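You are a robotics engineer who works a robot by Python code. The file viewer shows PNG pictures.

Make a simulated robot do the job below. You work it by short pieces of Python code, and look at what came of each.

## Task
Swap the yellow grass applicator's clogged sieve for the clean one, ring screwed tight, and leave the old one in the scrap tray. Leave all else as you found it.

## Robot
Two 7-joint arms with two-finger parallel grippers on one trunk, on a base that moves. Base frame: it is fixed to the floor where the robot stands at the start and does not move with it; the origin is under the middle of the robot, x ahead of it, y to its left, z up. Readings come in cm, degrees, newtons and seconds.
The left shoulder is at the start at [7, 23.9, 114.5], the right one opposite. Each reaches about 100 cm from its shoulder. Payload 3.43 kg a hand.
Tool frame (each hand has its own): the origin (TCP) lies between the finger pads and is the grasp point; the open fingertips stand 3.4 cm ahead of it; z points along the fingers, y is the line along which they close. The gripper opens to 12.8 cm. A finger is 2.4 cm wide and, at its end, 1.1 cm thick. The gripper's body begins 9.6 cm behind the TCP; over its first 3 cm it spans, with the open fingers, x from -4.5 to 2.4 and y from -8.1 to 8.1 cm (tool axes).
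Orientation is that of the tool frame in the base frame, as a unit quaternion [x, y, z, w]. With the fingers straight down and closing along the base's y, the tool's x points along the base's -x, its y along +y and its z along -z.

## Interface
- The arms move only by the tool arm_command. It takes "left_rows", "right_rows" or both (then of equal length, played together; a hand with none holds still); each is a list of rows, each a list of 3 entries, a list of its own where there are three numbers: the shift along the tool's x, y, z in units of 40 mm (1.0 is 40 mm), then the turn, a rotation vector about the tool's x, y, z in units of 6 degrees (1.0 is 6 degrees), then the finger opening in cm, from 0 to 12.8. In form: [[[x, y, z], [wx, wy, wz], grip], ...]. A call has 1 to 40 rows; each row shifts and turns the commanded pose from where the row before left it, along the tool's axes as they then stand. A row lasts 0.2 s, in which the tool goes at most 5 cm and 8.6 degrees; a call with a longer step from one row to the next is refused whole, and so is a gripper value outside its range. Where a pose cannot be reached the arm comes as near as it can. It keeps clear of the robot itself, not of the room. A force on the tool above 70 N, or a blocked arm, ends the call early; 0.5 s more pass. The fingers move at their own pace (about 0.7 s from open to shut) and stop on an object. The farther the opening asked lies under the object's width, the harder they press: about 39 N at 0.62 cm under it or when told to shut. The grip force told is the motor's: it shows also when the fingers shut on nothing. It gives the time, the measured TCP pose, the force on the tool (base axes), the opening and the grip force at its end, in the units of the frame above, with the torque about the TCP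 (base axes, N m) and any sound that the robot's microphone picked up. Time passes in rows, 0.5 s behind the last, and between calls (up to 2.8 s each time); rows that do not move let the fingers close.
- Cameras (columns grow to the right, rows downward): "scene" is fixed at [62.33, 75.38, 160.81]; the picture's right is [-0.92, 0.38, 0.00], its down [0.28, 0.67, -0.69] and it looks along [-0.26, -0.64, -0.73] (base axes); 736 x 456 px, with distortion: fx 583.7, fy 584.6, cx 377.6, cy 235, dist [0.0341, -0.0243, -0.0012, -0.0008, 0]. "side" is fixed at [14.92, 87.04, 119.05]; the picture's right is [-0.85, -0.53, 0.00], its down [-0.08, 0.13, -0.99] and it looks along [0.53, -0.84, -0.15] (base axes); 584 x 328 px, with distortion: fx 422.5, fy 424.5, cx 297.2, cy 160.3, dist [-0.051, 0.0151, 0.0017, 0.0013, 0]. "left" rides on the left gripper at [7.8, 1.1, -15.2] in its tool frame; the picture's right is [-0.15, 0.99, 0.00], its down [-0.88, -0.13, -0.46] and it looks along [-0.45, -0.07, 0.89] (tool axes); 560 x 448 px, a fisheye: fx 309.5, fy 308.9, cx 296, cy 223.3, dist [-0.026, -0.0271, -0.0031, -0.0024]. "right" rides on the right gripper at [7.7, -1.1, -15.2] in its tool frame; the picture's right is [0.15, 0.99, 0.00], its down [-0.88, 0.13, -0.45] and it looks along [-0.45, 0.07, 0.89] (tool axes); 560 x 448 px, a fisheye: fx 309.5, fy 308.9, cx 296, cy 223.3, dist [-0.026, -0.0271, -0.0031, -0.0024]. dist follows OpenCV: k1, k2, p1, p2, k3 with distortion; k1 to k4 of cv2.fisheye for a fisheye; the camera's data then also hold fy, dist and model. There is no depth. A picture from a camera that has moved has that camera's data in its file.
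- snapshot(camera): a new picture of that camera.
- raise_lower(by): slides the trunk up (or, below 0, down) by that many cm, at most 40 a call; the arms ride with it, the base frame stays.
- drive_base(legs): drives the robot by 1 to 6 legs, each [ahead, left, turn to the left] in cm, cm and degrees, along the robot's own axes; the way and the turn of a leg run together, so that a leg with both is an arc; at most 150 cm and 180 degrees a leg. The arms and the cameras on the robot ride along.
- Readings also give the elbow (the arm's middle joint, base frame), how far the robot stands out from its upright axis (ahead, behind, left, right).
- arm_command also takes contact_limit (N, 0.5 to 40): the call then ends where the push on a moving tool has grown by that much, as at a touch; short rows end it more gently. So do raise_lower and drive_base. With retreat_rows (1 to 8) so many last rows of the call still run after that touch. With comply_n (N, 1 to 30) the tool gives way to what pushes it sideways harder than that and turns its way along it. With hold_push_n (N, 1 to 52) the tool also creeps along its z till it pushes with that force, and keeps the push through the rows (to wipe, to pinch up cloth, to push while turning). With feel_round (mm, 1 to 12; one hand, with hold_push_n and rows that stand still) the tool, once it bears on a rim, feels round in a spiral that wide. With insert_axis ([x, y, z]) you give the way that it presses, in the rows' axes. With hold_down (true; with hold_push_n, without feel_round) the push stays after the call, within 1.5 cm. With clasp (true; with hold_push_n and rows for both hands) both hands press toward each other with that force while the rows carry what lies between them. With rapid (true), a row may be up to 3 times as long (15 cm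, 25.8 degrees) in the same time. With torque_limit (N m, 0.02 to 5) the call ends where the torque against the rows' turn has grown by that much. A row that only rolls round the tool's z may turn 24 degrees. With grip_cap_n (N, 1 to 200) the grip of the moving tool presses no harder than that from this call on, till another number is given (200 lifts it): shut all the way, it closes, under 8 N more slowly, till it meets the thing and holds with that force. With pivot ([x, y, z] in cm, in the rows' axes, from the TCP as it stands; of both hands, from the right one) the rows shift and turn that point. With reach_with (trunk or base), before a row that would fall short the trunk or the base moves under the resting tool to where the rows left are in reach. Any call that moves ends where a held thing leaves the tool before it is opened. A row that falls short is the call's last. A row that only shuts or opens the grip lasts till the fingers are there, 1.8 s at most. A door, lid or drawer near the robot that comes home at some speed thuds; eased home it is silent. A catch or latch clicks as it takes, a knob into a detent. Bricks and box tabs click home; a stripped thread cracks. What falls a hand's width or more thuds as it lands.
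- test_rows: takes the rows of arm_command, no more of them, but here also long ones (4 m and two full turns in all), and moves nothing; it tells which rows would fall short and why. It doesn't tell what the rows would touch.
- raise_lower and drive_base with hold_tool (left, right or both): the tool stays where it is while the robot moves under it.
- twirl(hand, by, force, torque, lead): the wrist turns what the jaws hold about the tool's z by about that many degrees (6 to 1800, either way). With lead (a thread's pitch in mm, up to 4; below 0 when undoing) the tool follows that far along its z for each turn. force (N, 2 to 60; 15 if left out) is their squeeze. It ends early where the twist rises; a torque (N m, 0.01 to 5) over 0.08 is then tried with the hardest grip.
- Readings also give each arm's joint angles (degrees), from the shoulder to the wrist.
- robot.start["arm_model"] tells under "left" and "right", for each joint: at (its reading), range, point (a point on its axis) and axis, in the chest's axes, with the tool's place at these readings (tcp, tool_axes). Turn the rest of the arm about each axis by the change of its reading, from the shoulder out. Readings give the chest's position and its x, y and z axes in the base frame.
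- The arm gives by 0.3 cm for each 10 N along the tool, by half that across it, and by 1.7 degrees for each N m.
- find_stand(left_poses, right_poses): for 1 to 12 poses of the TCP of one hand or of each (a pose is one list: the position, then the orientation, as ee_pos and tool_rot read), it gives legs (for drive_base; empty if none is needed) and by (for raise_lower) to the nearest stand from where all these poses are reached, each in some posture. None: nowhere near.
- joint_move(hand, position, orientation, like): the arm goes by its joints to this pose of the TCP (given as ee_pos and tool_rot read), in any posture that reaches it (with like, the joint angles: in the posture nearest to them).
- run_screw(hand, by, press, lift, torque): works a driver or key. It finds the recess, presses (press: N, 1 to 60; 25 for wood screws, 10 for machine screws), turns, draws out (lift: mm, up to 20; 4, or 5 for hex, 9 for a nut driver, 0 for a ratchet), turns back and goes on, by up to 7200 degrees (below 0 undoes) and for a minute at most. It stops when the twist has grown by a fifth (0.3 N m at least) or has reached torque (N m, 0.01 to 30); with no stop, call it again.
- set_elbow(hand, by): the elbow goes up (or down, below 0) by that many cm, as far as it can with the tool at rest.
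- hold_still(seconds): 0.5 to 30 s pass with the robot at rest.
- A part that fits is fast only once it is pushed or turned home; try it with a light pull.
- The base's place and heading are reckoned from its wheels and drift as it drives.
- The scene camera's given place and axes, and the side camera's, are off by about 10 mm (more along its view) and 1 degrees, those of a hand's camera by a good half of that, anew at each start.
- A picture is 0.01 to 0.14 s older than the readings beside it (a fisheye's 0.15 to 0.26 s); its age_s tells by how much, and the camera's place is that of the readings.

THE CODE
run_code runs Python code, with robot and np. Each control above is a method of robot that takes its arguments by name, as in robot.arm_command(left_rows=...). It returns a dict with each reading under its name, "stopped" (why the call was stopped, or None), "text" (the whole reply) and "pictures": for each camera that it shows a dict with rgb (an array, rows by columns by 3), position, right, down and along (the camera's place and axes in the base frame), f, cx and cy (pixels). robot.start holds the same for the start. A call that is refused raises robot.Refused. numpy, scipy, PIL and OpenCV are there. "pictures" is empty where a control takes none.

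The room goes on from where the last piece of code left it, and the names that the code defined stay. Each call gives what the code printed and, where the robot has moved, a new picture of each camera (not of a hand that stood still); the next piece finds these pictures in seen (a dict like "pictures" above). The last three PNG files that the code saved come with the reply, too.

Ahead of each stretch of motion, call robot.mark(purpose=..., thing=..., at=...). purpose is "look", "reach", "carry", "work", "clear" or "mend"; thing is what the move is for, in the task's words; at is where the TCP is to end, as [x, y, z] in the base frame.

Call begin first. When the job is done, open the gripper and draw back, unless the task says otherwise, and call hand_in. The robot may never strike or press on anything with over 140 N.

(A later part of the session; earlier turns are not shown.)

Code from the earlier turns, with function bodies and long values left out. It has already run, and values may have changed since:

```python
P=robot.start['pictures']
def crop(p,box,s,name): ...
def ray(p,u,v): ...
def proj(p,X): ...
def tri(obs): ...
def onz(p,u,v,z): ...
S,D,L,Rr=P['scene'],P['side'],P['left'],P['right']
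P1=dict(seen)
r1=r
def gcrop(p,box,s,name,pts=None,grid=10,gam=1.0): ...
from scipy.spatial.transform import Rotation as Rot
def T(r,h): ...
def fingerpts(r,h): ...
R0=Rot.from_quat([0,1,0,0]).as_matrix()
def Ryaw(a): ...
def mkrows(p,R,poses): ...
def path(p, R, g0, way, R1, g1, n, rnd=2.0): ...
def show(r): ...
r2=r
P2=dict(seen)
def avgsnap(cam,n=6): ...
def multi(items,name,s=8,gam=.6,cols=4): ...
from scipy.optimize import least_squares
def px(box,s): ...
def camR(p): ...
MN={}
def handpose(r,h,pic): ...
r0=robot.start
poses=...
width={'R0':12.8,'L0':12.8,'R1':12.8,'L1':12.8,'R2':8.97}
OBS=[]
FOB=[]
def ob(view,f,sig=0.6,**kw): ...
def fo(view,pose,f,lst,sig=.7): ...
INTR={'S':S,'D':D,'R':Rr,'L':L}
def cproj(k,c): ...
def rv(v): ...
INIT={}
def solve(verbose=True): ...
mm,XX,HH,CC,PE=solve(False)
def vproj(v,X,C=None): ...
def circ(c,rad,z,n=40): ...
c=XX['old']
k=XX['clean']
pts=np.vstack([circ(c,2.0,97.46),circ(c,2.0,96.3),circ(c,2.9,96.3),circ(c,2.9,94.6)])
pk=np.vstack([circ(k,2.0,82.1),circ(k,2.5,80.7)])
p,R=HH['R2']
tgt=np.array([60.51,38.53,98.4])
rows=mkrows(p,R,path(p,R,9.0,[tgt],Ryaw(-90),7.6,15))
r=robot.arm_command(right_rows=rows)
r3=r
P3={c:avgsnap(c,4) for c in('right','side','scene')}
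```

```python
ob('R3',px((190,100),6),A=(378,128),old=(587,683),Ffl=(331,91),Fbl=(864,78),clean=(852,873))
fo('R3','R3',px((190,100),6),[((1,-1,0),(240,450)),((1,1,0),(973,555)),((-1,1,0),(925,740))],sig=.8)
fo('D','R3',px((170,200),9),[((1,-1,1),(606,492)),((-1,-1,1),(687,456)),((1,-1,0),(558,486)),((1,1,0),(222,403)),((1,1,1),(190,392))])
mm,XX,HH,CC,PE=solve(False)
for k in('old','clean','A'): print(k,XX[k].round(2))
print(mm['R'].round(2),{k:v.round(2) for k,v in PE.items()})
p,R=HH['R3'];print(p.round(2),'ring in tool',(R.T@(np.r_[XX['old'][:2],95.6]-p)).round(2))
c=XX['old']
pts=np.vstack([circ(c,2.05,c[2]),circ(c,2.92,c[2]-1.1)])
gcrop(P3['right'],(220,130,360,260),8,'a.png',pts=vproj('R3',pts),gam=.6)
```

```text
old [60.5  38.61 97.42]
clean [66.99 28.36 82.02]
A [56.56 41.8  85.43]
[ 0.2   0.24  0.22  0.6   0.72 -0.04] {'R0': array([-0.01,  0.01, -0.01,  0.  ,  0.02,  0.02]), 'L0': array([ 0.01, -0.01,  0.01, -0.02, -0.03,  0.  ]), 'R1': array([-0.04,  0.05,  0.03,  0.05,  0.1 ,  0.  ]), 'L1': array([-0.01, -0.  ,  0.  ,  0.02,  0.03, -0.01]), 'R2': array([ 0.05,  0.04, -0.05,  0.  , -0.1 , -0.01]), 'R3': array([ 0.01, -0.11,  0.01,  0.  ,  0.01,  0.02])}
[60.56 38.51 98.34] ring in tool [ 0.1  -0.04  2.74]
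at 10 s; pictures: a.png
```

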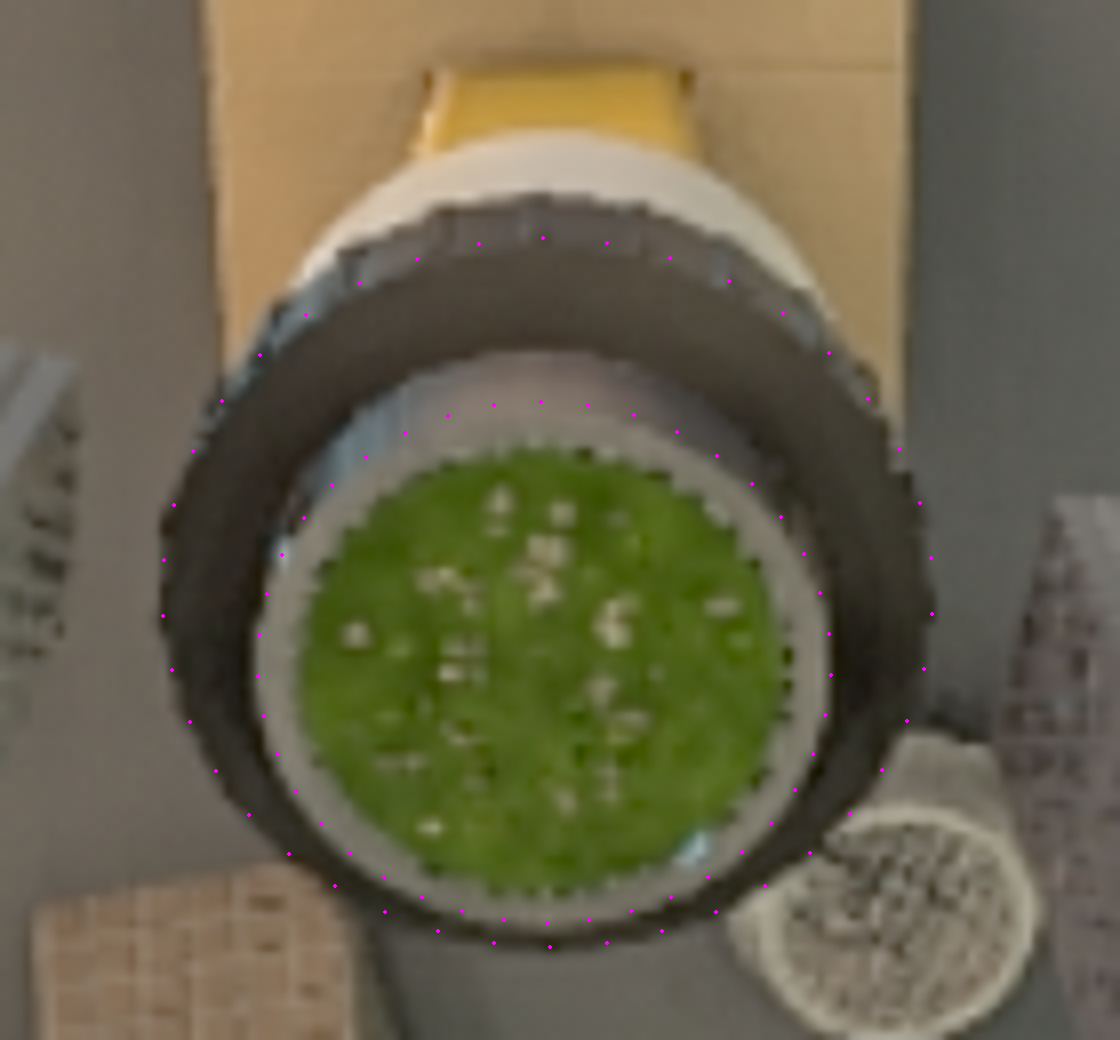

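```python
robot.mark(purpose="work",thing="the ring (unscrew)",at=[60.5,38.6,98.7])
r=robot.arm_command(right_rows=[[[0.04/4,-0.02/4,0],[0,0,0],6.4],[[0.04/4,-0.02/4,0],[0,0,0],5.4],[[0,0,0],[0,0,0],5.4]])
print({k:r[k] for k in r if k.startswith('right') and 'joint' not in k})
if np.linalg.norm(r['right_contact_force'])<12:
    r=robot.twirl(hand='right',by=-360,force=25,torque=1.5,lead=-3)
    print(r['text'])
```

```text
{'right_ee_pos': [60.56, 38.66, 98.37], 'right_tool_rot': [0.707, 0.707, 0.001, -0.002], 'right_contact_force': [0.0, -0.1, -0.4], 'right_moment': [-0.11, -0.07, 0.01], 'right_width': 5.78, 'right_grasp_force': 22.7, 'right_elbow': [53.96, 4.94, 122.92]}
t: 43.5
left_ee_pos: [41.24, 79.03, 114.65]
left_tool_rot: [0.001, 1.0, -0.001, 0.0]
left_contact_force: [-0.5, 0.4, -1.2]
left_mean force: [0.11, -0.03, 0.22]
left_moment: [0.0, 0.0, -0.02]
left_width: 12.81
left_grasp_force: 0.0
left_joint angles: [13.6, 116.4, 7.7, 120.6, 123.5, -94.5, 30.6]
left_elbow: [10.74, 93.74, 133.97]
right_ee_pos: [60.72, 38.66, 98.74]
right_tool_rot: [0.704, 0.71, -0.003, -0.006]
right_contact_force: [-0.9, 0.1, 0.0]
right_mean force: [0.25, -0.19, -0.22]
right_moment: [-0.04, 0.01, 0.01]
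right_width: 7.3
right_grasp_force: 0.0
right_joint angles: [97.6, 7.2, -87.5, 92.0, -81.7, 92.9, -5.4]
right_elbow: [54.48, 5.13, 120.12]
trunk travel left (down, up): [-62.4, 31.6]
robot x, y, heading: [4.79, 31.36, -0.1]
stands out: [62.4, 29.9, 71.1, 31.8]
chest position: [5.29, 31.55, 114.3]
chest axes: [[1.0, -0.0025, -0.0032], [0.0025, 1.0, -0.002], [0.0032, 0.002, 1.0]]
fingers rolled: -360.0
strokes: 4
at 44 s; pictures: scene, right, side
```

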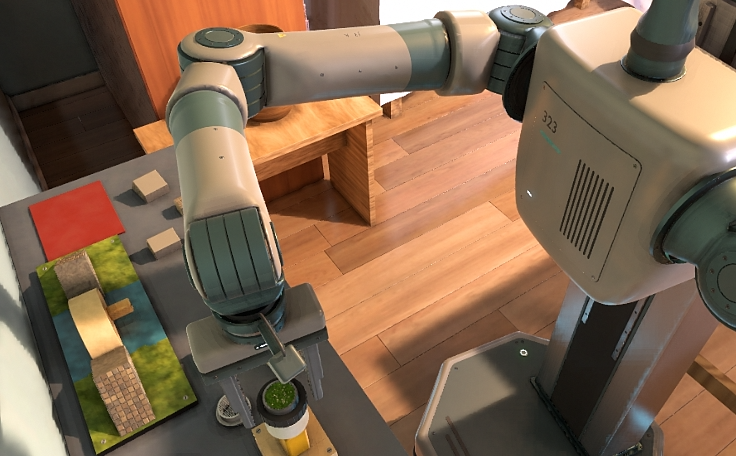

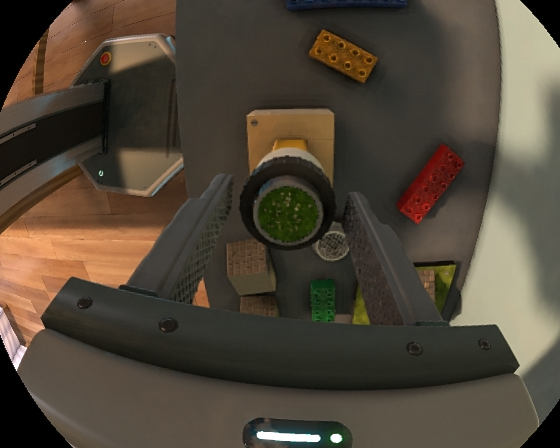

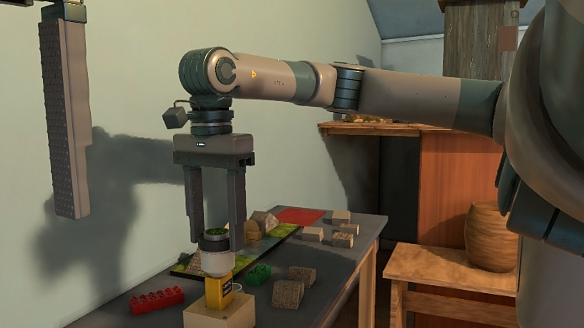

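```python
r4=r
P4={c:avgsnap(c,4) for c in('right','side','scene')}
multi([(P3['side'],(217,262),42),(P4['side'],(217,262),42)],'a.png',s=9,gam=.7)
multi([(P3['right'],(288,195),65),(P4['right'],(288,195),65)],'b.png',s=6)
def prof(p,u0,u1,v0,v1): return np.asarray(p['rgb'],float)[v0:v1,u0:u1].mean((1,2)).round(0)
for Q in(P3,P4): print(prof(Q['side'],214,220,232,260))
```

```text
[ 30.  37.  21.  69.  98.  98.  96.  95.  89.  86.  39.  13.  37.  34.
  34.  34.  33.  33.  33.  34.  29.  40. 114. 123. 120. 122. 122. 121.]
[ 31.  26.  23.  66.  84.  81.  74.  73.  53.  19.  29.  33.  32.  32.
  32.  32.  31.  31.  28.  33.  86. 105. 109. 120. 119. 121. 121. 121.]
at 44 s; pictures: a.png, b.png
```

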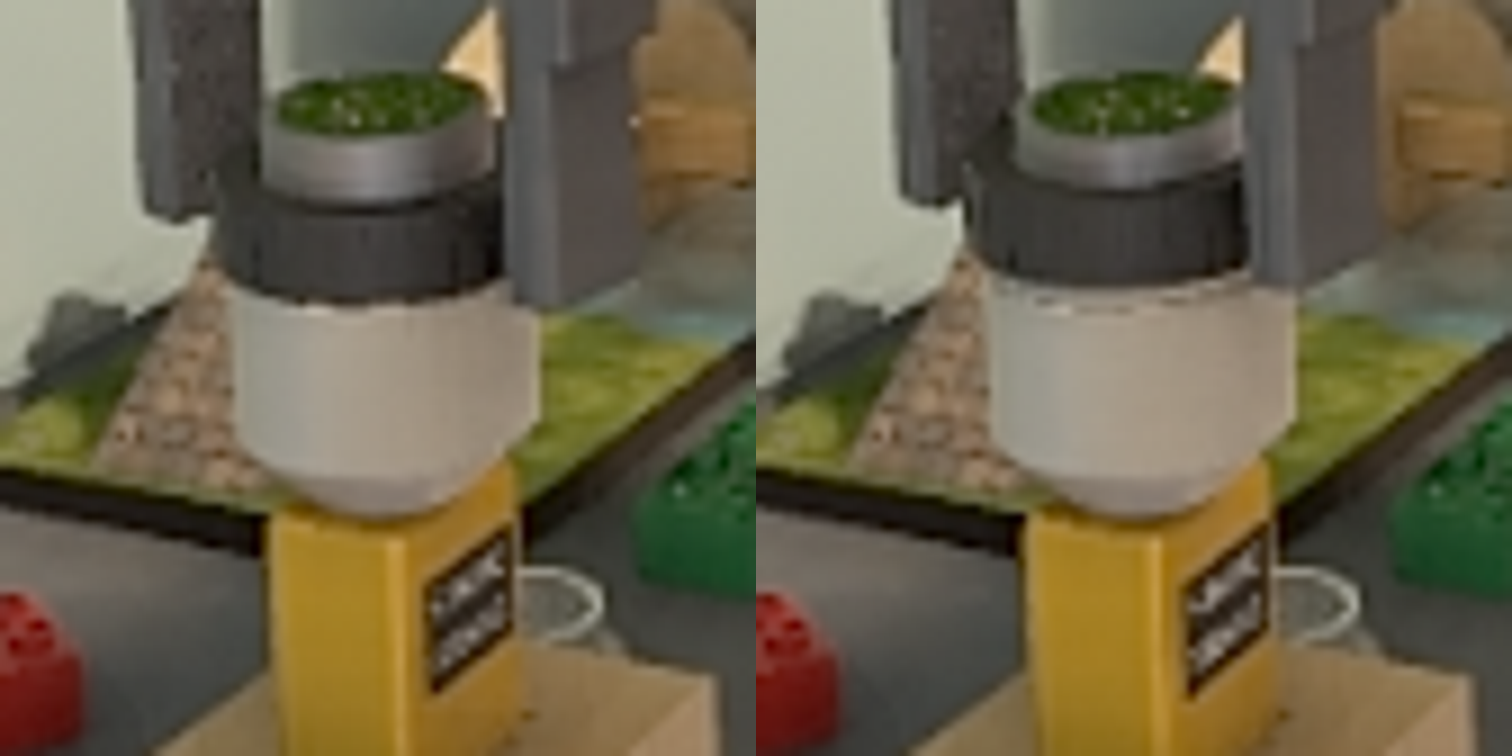

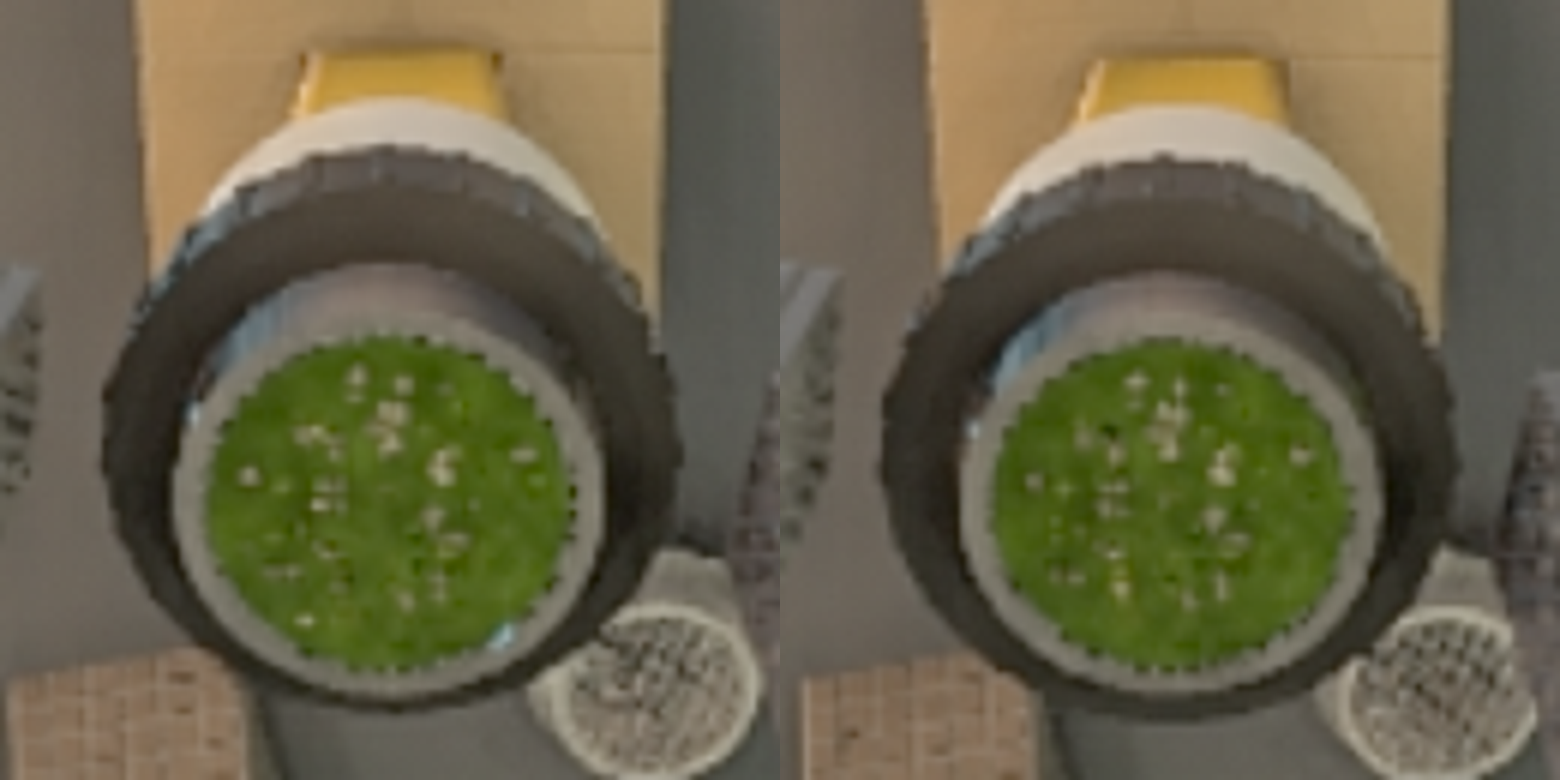

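```python
robot.mark(purpose="work",thing="the ring (unscrew)",at=[60.6,38.6,99.4])
r=robot.twirl(hand='right',by=-630,force=25,torque=1.0,lead=-3)
print(r['text']);r5=r
P5={c:avgsnap(c,4) for c in('right','side','scene')}
multi([(P4['side'],(217,262),42),(P5['side'],(217,262),42)],'a.png',s=9,gam=.7)
multi([(P4['right'],(288,195),65),(P5['right'],(288,195),65)],'b.png',s=6)
```

```text
t: 76.8
left_ee_pos: [41.24, 79.02, 114.65]
left_tool_rot: [0.001, 1.0, -0.001, 0.0]
left_contact_force: [0.0, 0.2, -0.3]
left_moment: [-0.02, -0.01, -0.01]
left_width: 12.81
left_grasp_force: 0.0
left_joint angles: [13.6, 116.4, 7.7, 120.6, 123.5, -94.5, 30.6]
left_elbow: [10.74, 93.74, 133.97]
right_ee_pos: [60.94, 38.59, 99.51]
right_tool_rot: [-0.427, 0.904, 0.0, -0.004]
right_contact_force: [-0.5, -0.3, -0.2]
right_moment: [0.01, -0.03, -0.01]
right_width: 5.82
right_grasp_force: 22.7
right_joint angles: [93.1, 6.4, -80.1, 91.4, -86.4, 100.2, -145.2]
right_elbow: [54.62, 5.56, 117.33]
trunk travel left (down, up): [-62.4, 31.6]
robot x, y, heading: [4.79, 31.36, -0.1]
stands out: [62.6, 29.9, 71.1, 31.7]
chest position: [5.29, 31.55, 114.3]
chest axes: [[1.0, -0.0025, -0.0032], [0.0025, 1.0, -0.002], [0.0032, 0.002, 1.0]]
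fingers rolled: -500.0
strokes: 4
stopped: it has come off its thread and is still held
at 77 s; pictures: scene, right, side, a.png, b.png
```

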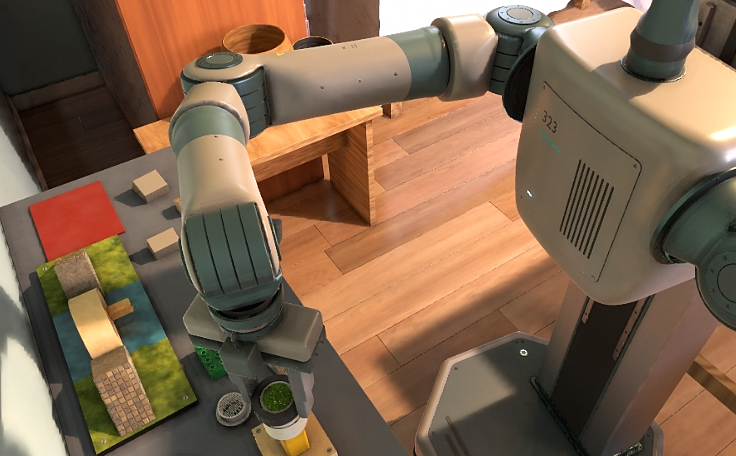

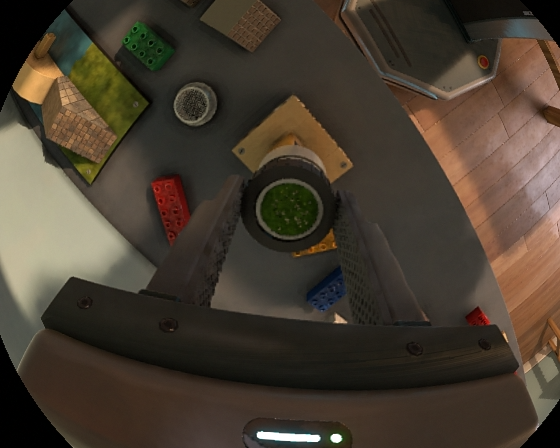

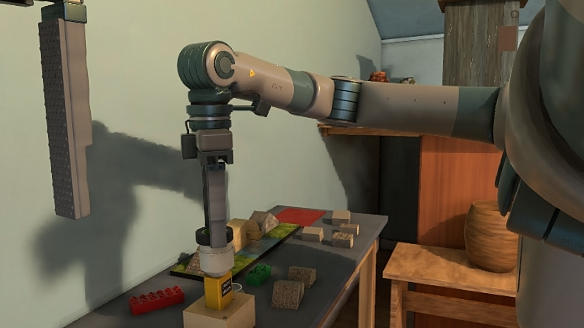

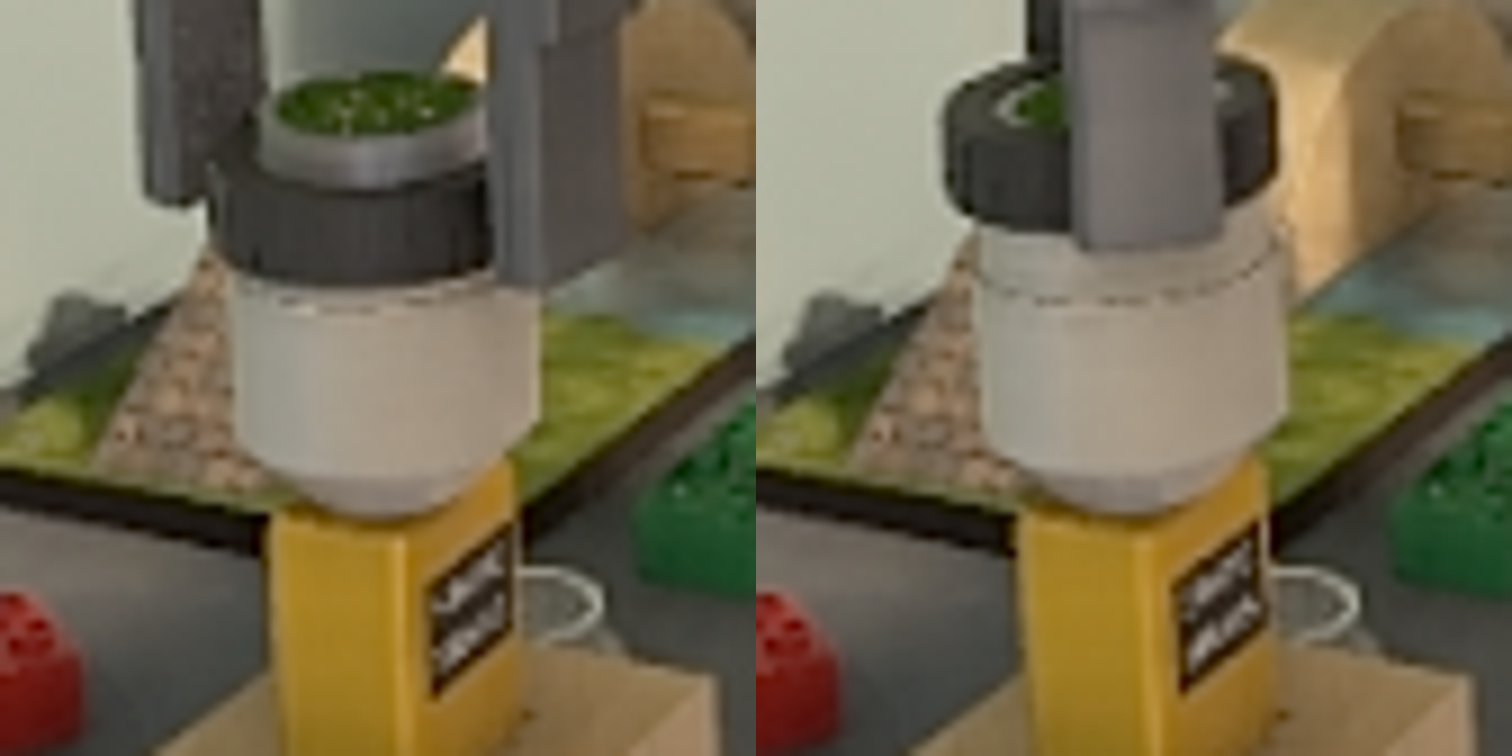

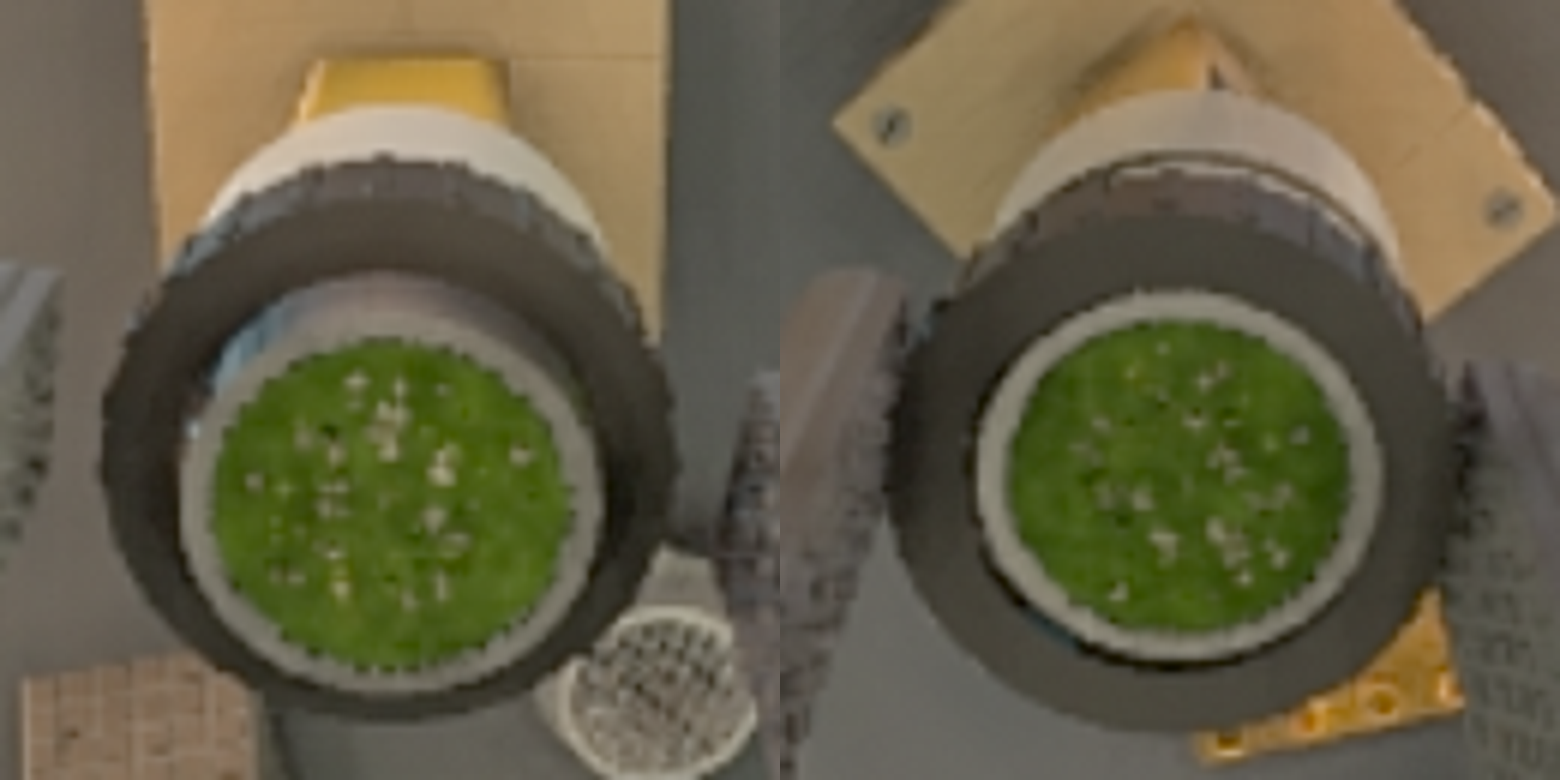

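```python
poses['R5']=handpose(r5,'right',P5['right']);width['R5']=r5['right_width']
p,R=poses['R5'];print(p.round(2))
pR5,RR5=p.copy(),R.copy()
ps=[(p+np.array(d),R,5.2) for d in([-.1,0,.15],[-.2,0,.5],[-.25,0,1.0],[-.25,0,1.7],[-.25,0,2.6],[-.25,0,3.4],[-.25,0,3.9])]
robot.mark(purpose="carry",thing="the ring (lift off)",at=list(map(float,ps[-1][0])))
r=robot.arm_command(right_rows=mkrows(p,R,ps));print(r['text']);r6=r
P6={c:avgsnap(c,4) for c in('right','side','scene')}
multi([(P3['side'],(217,250),42),(P6['side'],(217,250),42)],'a.png',s=9,gam=.7)
multi([(P5['right'],(288,195),65),(P6['right'],(288,195),65)],'b.png',s=6)
```

```text
[60.95 38.56 99.49]
t: 78.7
left_ee_pos: [41.23, 79.02, 114.65]
left_tool_rot: [0.001, 1.0, -0.001, 0.0]
left_contact_force: [0.8, 0.6, 0.4]
left_moment: [0.02, -0.02, 0.0]
left_width: 12.81
left_grasp_force: 0.0
left_joint angles: [13.6, 116.6, 7.8, 120.4, 123.7, -94.6, 30.5]
left_elbow: [10.66, 93.64, 134.14]
right_ee_pos: [60.59, 38.53, 103.49]
right_tool_rot: [-0.427, 0.904, 0.0, -0.004]
right_contact_force: [0.1, -0.6, 0.8]
right_moment: [-0.01, 0.01, -0.01]
right_width: 5.76
right_grasp_force: 38.1
right_joint angles: [98.8, 6.4, -81.2, 90.0, -80.9, 99.8, -145.6]
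right_elbow: [53.93, 5.73, 121.41]
right joints allow a turn about the tool's z of: [360.0, -20.0]
trunk travel left (down, up): [-62.4, 31.6]
robot x, y, heading: [4.79, 31.36, -0.1]
stands out: [62.3, 29.9, 71.0, 31.7]
chest position: [5.23, 31.56, 114.2]
chest axes: [[1.0, -0.0025, -0.0031], [0.0025, 1.0, -0.002], [0.0031, 0.002, 1.0]]
at 79 s; pictures: scene, right, side, a.png, b.png
```

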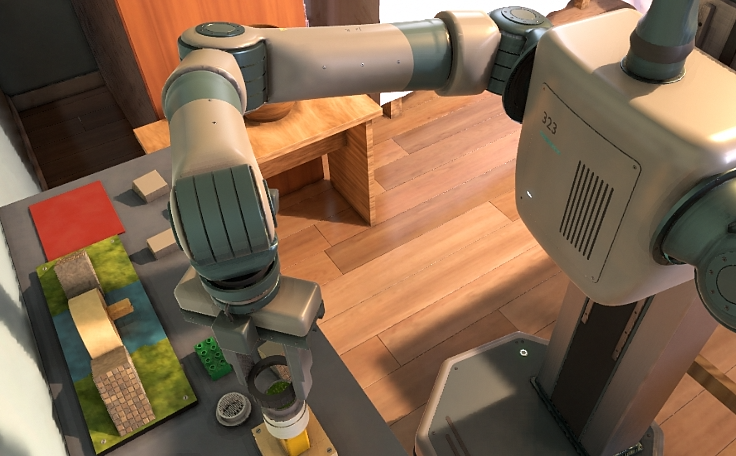

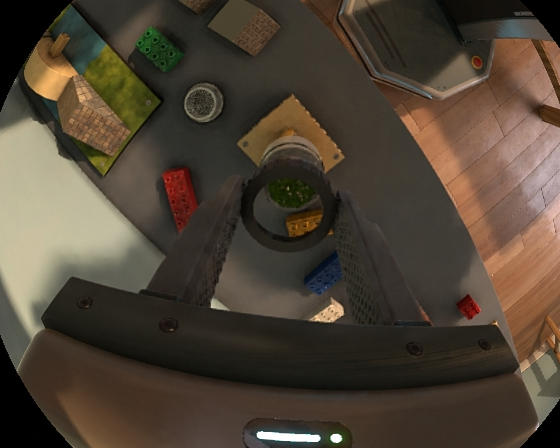

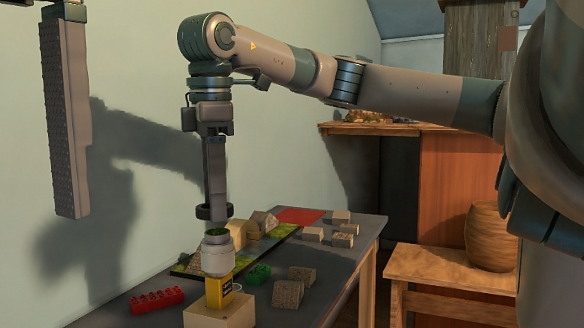

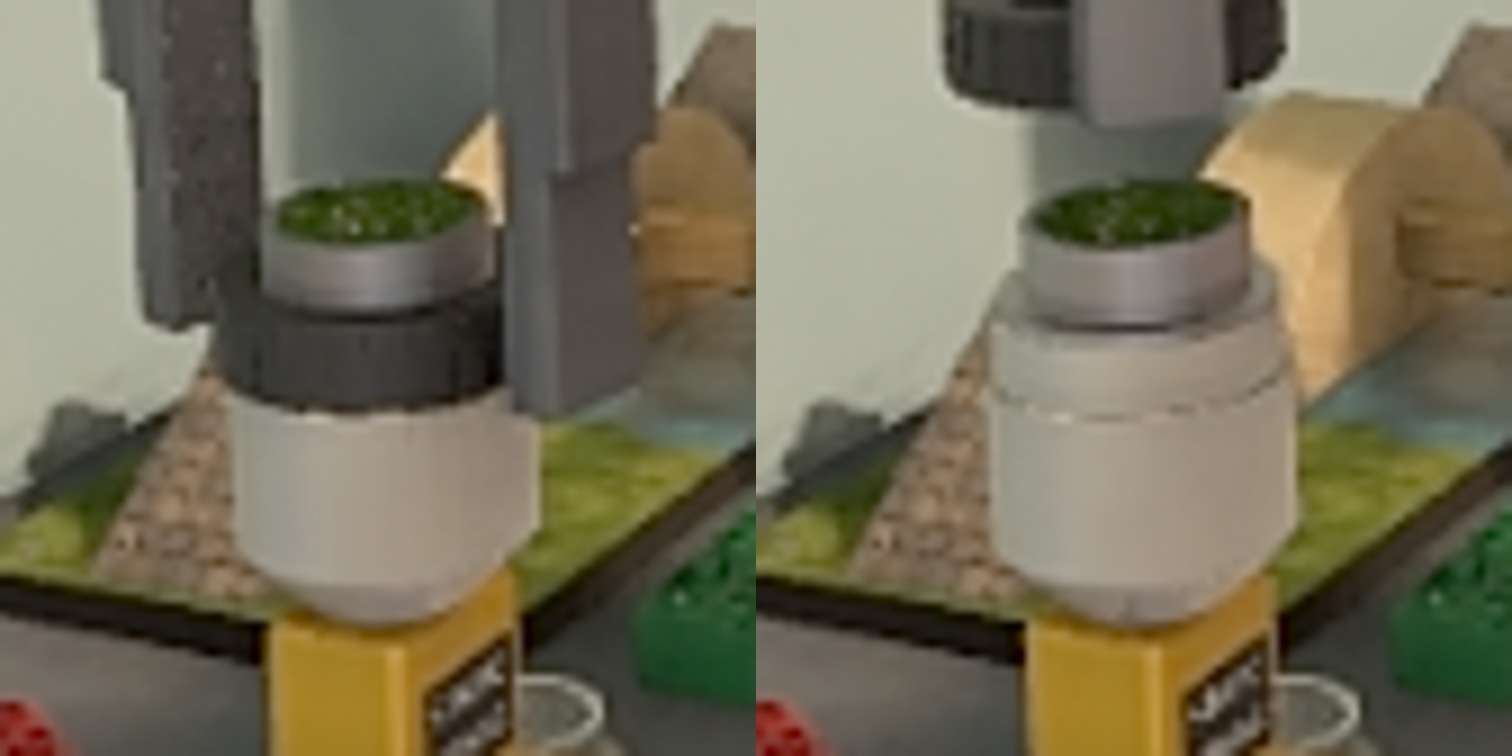

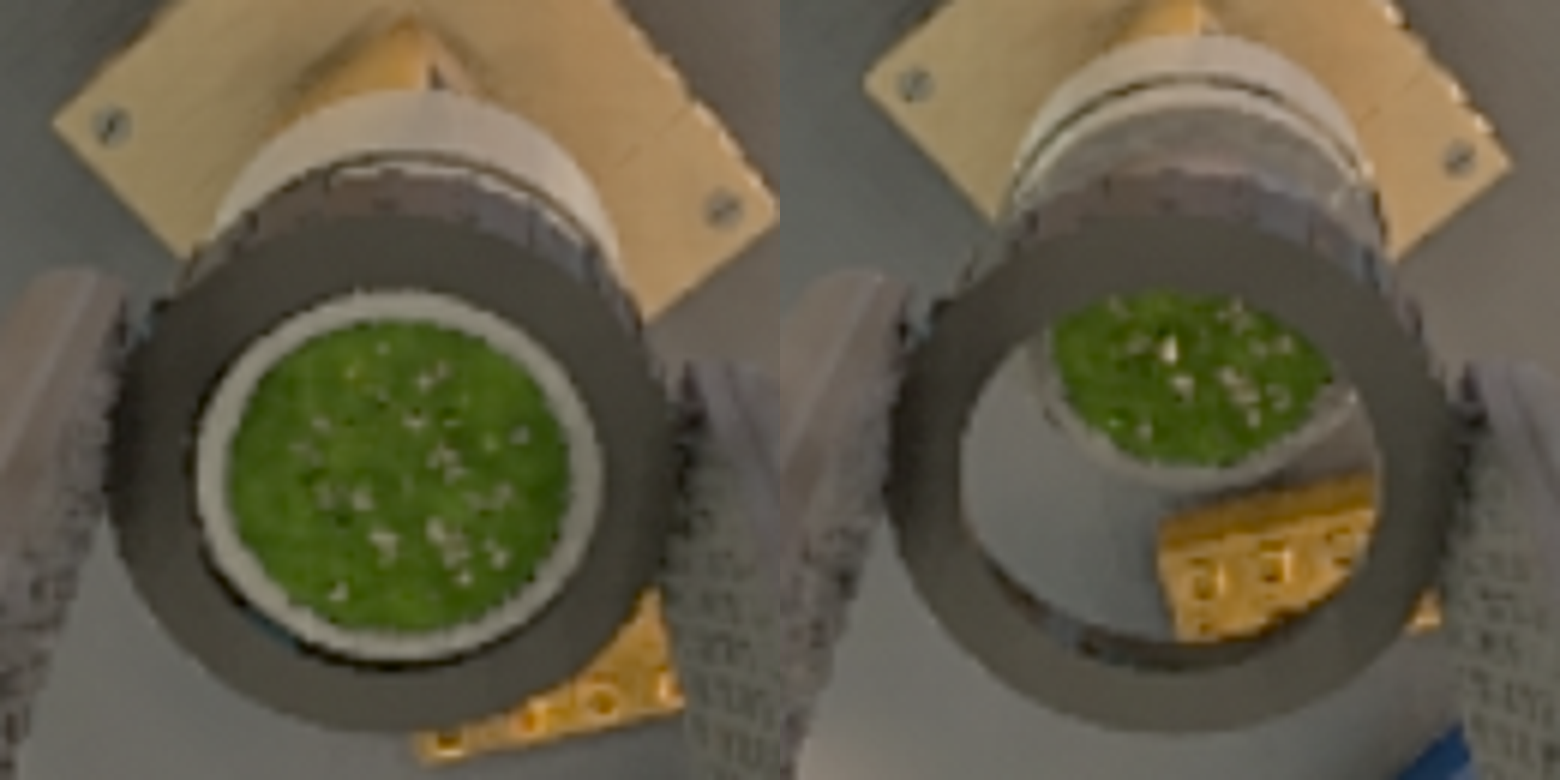

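```python
poses['R6']=handpose(r6,'right',P6['right']);width['R6']=r6['right_width']
pr,Rr_=poses['R6'];pl,Rl=T(r6,'left')
n=17
rr=mkrows(pr,Rr_,path(pr,Rr_,5.2,[[58,9,105]],Rr_,5.2,n))
lr=mkrows(pl,Rl,path(pl,Rl,12.8,[[60.45,38.6,104.0]],Ryaw(-10),6.6,n))
t=robot.test_rows(left_rows=lr,right_rows=rr);print(t['text'])
robot.mark(purpose="reach",thing="the clogged sieve",at=[60.45,38.6,104.0])
r=robot.arm_command(left_rows=lr,right_rows=rr);print(r['text']);r7=r
P7={c:avgsnap(c,4) for c in('left','side','scene','right')}
poses['L7']=handpose(r7,'left',P7['left']);width['L7']=r7['left_width']
print(poses['L7'][0].round(2),Rot.from_matrix(poses['L7'][1]@Ryaw(-10).T).as_rotvec(degrees=True).round(2))
gcrop(P7['left'],(180,90,400,260),6,'a.png',gam=.7)
gcrop(P7['side'],(170,180,270,300),9,'b.png',gam=.7)
```

```text
left hand would fall short: row 14, 15, 16, 17 (row 14: joint 1, 2 at its end (1 is at the shoulder); short by 1.1 cm and 0.0 degrees; the last pose is in reach with the trunk moved by -30.0 cm; with reach_with the robot looks for a place from which the rows are in reach)
t: 82.8
left_ee_pos: [57.51, 43.89, 105.71]
left_tool_rot: [0.076, 0.997, -0.001, 0.001]
left_contact_force: [0.4, -0.5, 0.0]
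left_moment: [-0.02, 0.02, 0.0]
left_width: 7.29
left_grasp_force: 0.1
left_joint angles: [-66.0, 146.5, 82.7, 112.1, 110.5, -88.2, 68.5]
left_elbow: [46.76, 75.99, 129.19]
left hand out of reach, approached as far as the arm can: row 14 (row 14: joint 1, 2 at its end (1 is at the shoulder); short by 1.3 cm and 0.0 degrees)
right_ee_pos: [58.33, 12.46, 104.76]
right_tool_rot: [-0.427, 0.904, 0.0, -0.004]
right_contact_force: [-0.1, 0.9, -0.4]
right_moment: [-0.01, 0.01, 0.03]
right_width: 5.76
right_grasp_force: 37.9
right_joint angles: [97.6, 40.3, -77.0, 112.7, -77.3, 104.3, -156.0]
right_elbow: [46.15, -17.83, 119.71]
left joints allow a turn about the tool's z of: [240.0, -100.0]
right joints allow a turn about the tool's z of: [350.0, -10.0]
trunk travel left (down, up): [-62.4, 31.6]
robot x, y, heading: [4.79, 31.36, -0.1]
stands out: [60.0, 29.9, 51.9, 56.8]
chest position: [5.56, 31.38, 114.36]
chest axes: [[1.0, -0.0025, -0.0042], [0.0025, 1.0, 0.0002], [0.0042, -0.0002, 1.0]]
[ 57.58  43.9  105.69] [-0.09 -0.09  1.33]
at 83 s; pictures: scene, right, left, side, a.png, b.png
```

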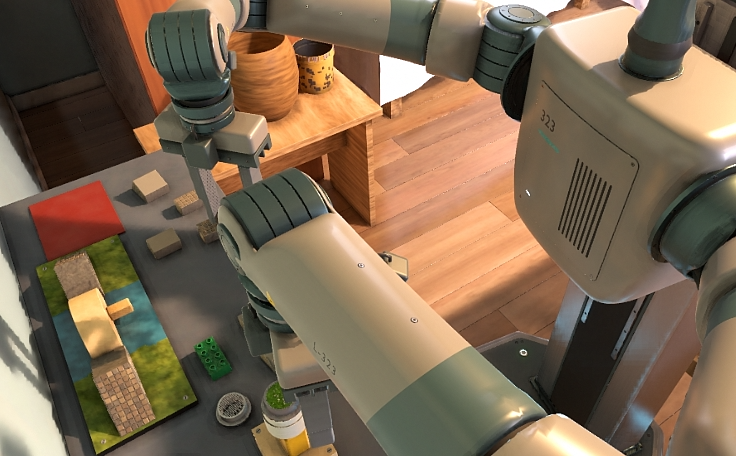

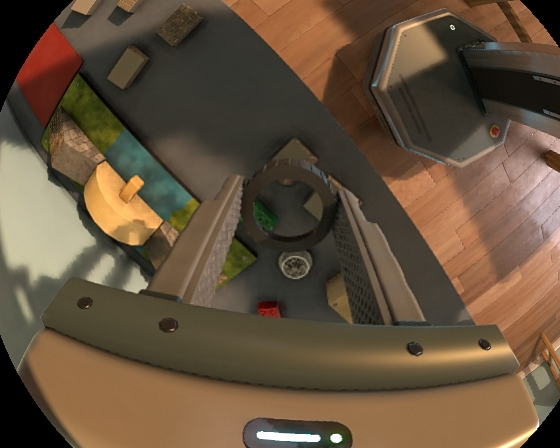

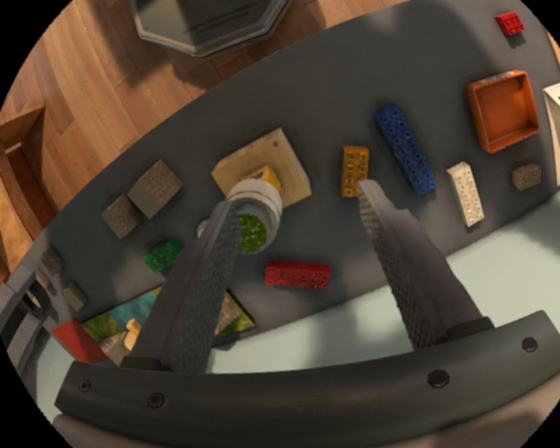

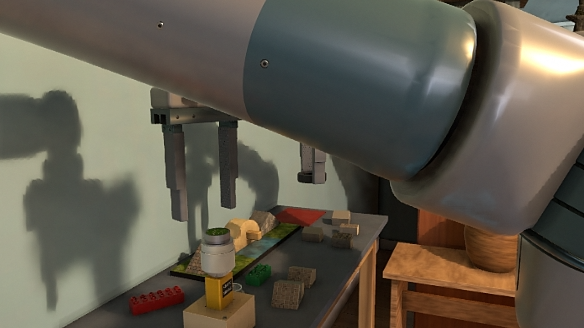

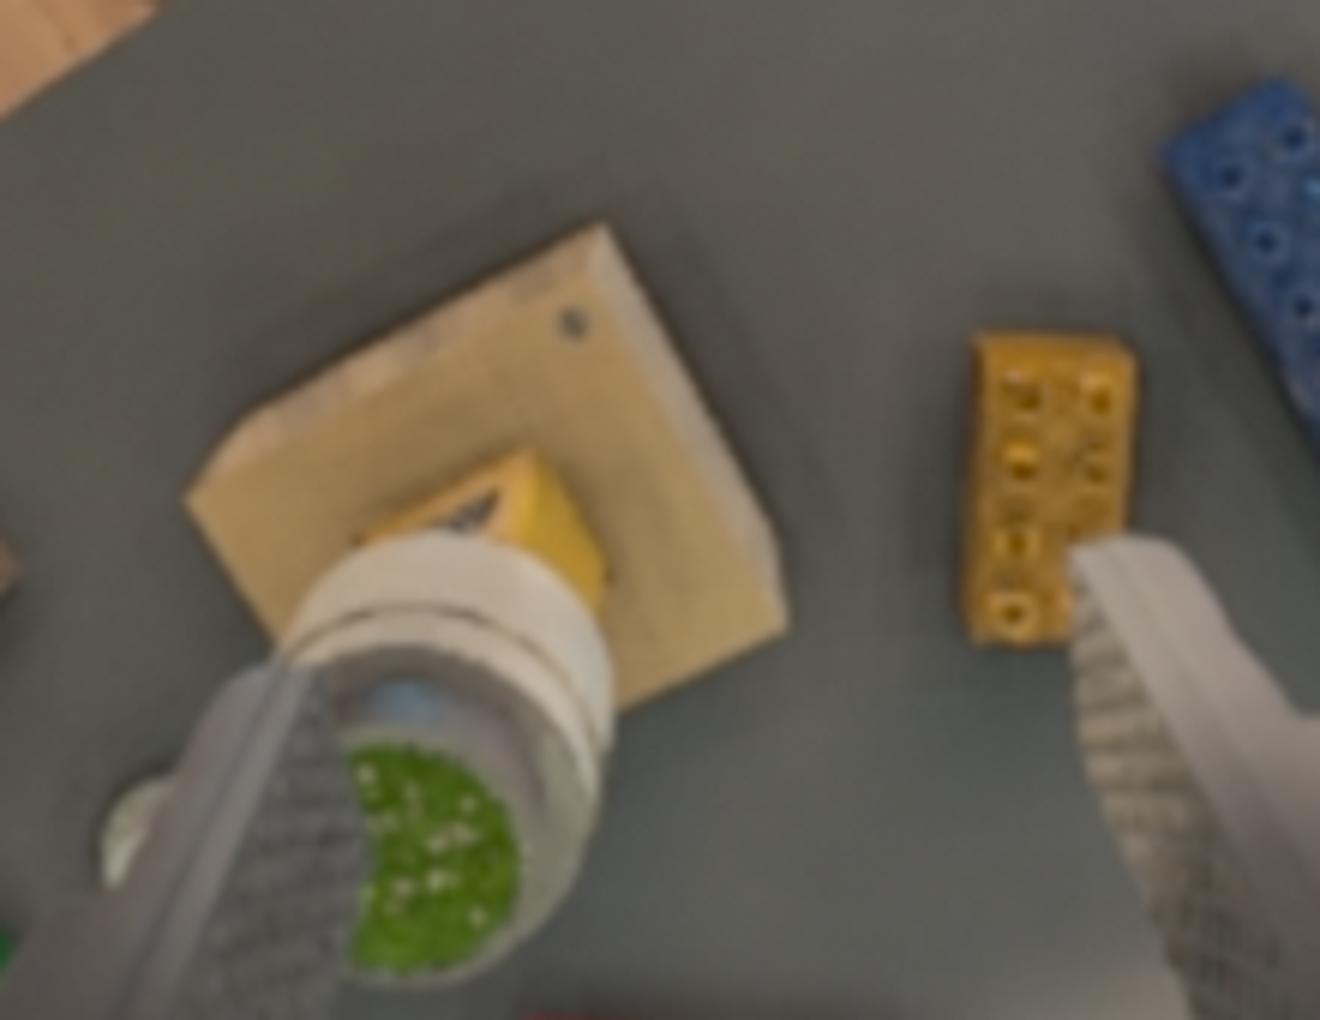

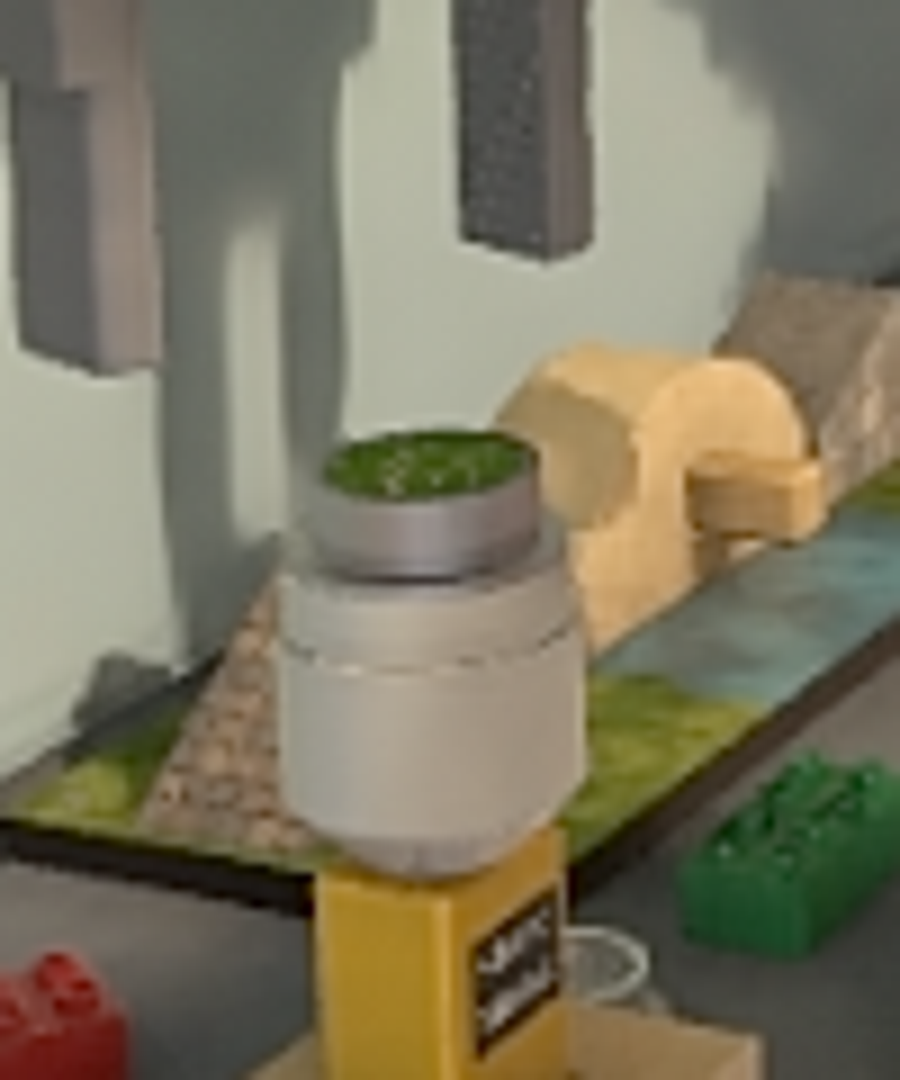

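```python
AM=robot.start['arm_model']
def fk(h,q,r,full=False):
    m=AM[h];Rc=np.array(r['chest axes']).T;pc=np.array(r['chest position'])
    Racc=np.eye(3);tacc=np.zeros(3);pts=[]
    for i in range(7):
        a=np.array(m['axis'][i]);a=a/np.linalg.norm(a);pt=np.array(m['point'][i])
        pts.append(pc+Rc@(Racc@pt+tacc))
        Q=Rot.from_rotvec(a*np.radians(q[i]-m['at'][i])).as_matrix()
        tacc=Racc@(pt-Q@pt)+tacc;Racc=Racc@Q
    p=pc+Rc@(Racc@np.array(m['tcp'])+tacc);R=Rc@Racc@np.array(m['tool_axes']).T
    return (p,R,np.array(pts)) if full else (p,R)
p,R=fk('left',r7['left_joint angles'],r7);print(p,Rot.from_matrix(R).as_quat())
def ik(h,pt,Rt,q0,r,w=0.002,marg=2):
    rg=np.array(AM[h]['range']);lo,hi=rg[:,0]+marg,rg[:,1]-marg
    def f(q):
        p,R=fk(h,q,r);return np.r_[p-pt,Rot.from_matrix(R@Rt.T).as_rotvec(degrees=True)*.5,w*(q-q0)]
    s=least_squares(f,np.clip(q0,lo+.01,hi-.01),bounds=(lo,hi));return s.x.round(1),round(float(np.linalg.norm(s.fun[:6])),2)
qa=np.array(r7['left_joint angles']);qb=np.array([110,25,-97,100,100,-88,80.])
for nm,pt in(('old',[60.45,38.6,99.8]),('old hi',[60.45,38.6,110]),('tray',[60.3,75,84.7]),('tray hi',[60.3,75,100]),('clean',[67,28.4,84.3]),('clean hi',[67,28.4,102])):
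    print(nm,'A',ik('left',np.array(pt),Ryaw(-10),qa,r7),'B',ik('left',np.array(pt),Ryaw(-10),qb,r7))
for yaw in(-40,-60,-80):
  for lean in(15,20,25,30):
    Rt=Ryaw(yaw)@rv([0,-lean,0]);pt=np.array([60.45,38.6,96.6])-3.4*Rt[:,2]
    print(yaw,lean,Rt[:,2].round(2),ik('left',pt,Rt,qa,r7))
```

```text
[ 57.34426271  43.78554084 105.82484332] [7.55953419e-02 9.97136842e-01 3.99275893e-04 1.81766431e-03]
old A (array([-64. , 145. ,  71.3, 114.8, 107.4, -71.2,  64.9]), 6.03) B (array([105.2,  26.2, -96.1, 106.1, 103.2, -86.8,  69. ]), 0.0)
old hi A (array([-64. , 145. ,  85. , 109.3, 112.7, -85.2,  64.1]), 5.67) B (array([112.3,  25.3, -90.8, 100.5, 111.4, -94.7,  66.1]), 0.0)
tray A (array([-64. , 119.6,  43.6, 104.9,  97. , -64.4,  27.8]), 0.0) B (array([  97. ,   65.9, -109. ,  104.8,   89.6,  -77. ,   28.6]), 0.0)
tray hi A (array([-64. , 114.7,  69.7, 103.9, 101.1, -90.7,  27. ]), 0.0) B (array([ 108.4,   66.1, -100.1,  103.9,   98.8,  -94.7,   27.7]), 0.0)
clean A (array([-64. , 145. ,  53.8, 117.2,  98. , -43.5,  64.7]), 19.36) B (array([  91.7,    9.9, -102.8,   84.7,   92.9,  -77.6,   64.5]), 0.0)
clean hi A (array([-64. , 145. ,  73.3, 111.2, 107.5, -63.4,  62.4]), 15.14) B (array([104.5,  10.4, -94.5,  83. , 104.4, -89.9,  62.2]), 0.0)
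-40 15 [ 0.2  -0.17 -0.97] (array([-64. , 145. ,  71. , 120.6,  95.9, -63.5,  43.8]), 1.62)
-40 20 [ 0.26 -0.22 -0.94] (array([-64. , 145. ,  70.4, 123.1,  90.5, -60.9,  48.4]), 0.32)
-40 25 [ 0.32 -0.27 -0.91] (array([-64. , 143.3,  69.5, 126.6,  83.9, -57.8,  52.9]), 0.0)
-40 30 [ 0.38 -0.32 -0.87] (array([-64. , 141.2,  68.2, 130.2,  76.4, -54.6,  57.7]), 0.0)
-60 15 [ 0.13 -0.22 -0.97] (array([-64. , 145. ,  69.9, 117.3, 102.1, -61.3,  18.4]), 0.87)
-60 20 [ 0.17 -0.3  -0.94] (array([-64. , 143.6,  69. , 119.3,  99.1, -56.9,  20.1]), 0.0)
-60 25 [ 0.21 -0.37 -0.91] (array([-64. , 140.7,  67.9, 122.1,  95.4, -51.8,  21.5]), 0.0)
-60 30 [ 0.25 -0.43 -0.87] (array([-64. , 138. ,  66.4, 124.7,  91.1, -46.5,  23.2]), 0.0)
-80 15 [ 0.04 -0.25 -0.97] (array([-64. , 145. ,  68.7, 113.5, 109.4, -60.7,  -8. ]), 0.9)
-80 20 [ 0.06 -0.34 -0.94] (array([-64. , 143.7,  67.4, 114.1, 110.1, -56.2,  -9.7]), 0.0)
-80 25 [ 0.07 -0.42 -0.91] (array([-64. , 140.9,  66.1, 115.6, 110.6, -50.9, -11.9]), 0.0)
-80 30 [ 0.09 -0.49 -0.87] (array([-64. , 138.3,  64.4, 116.9, 111.6, -45.5, -14.8]), 0.0)
at 83 s; pictures: none, as the robot has not moved
```

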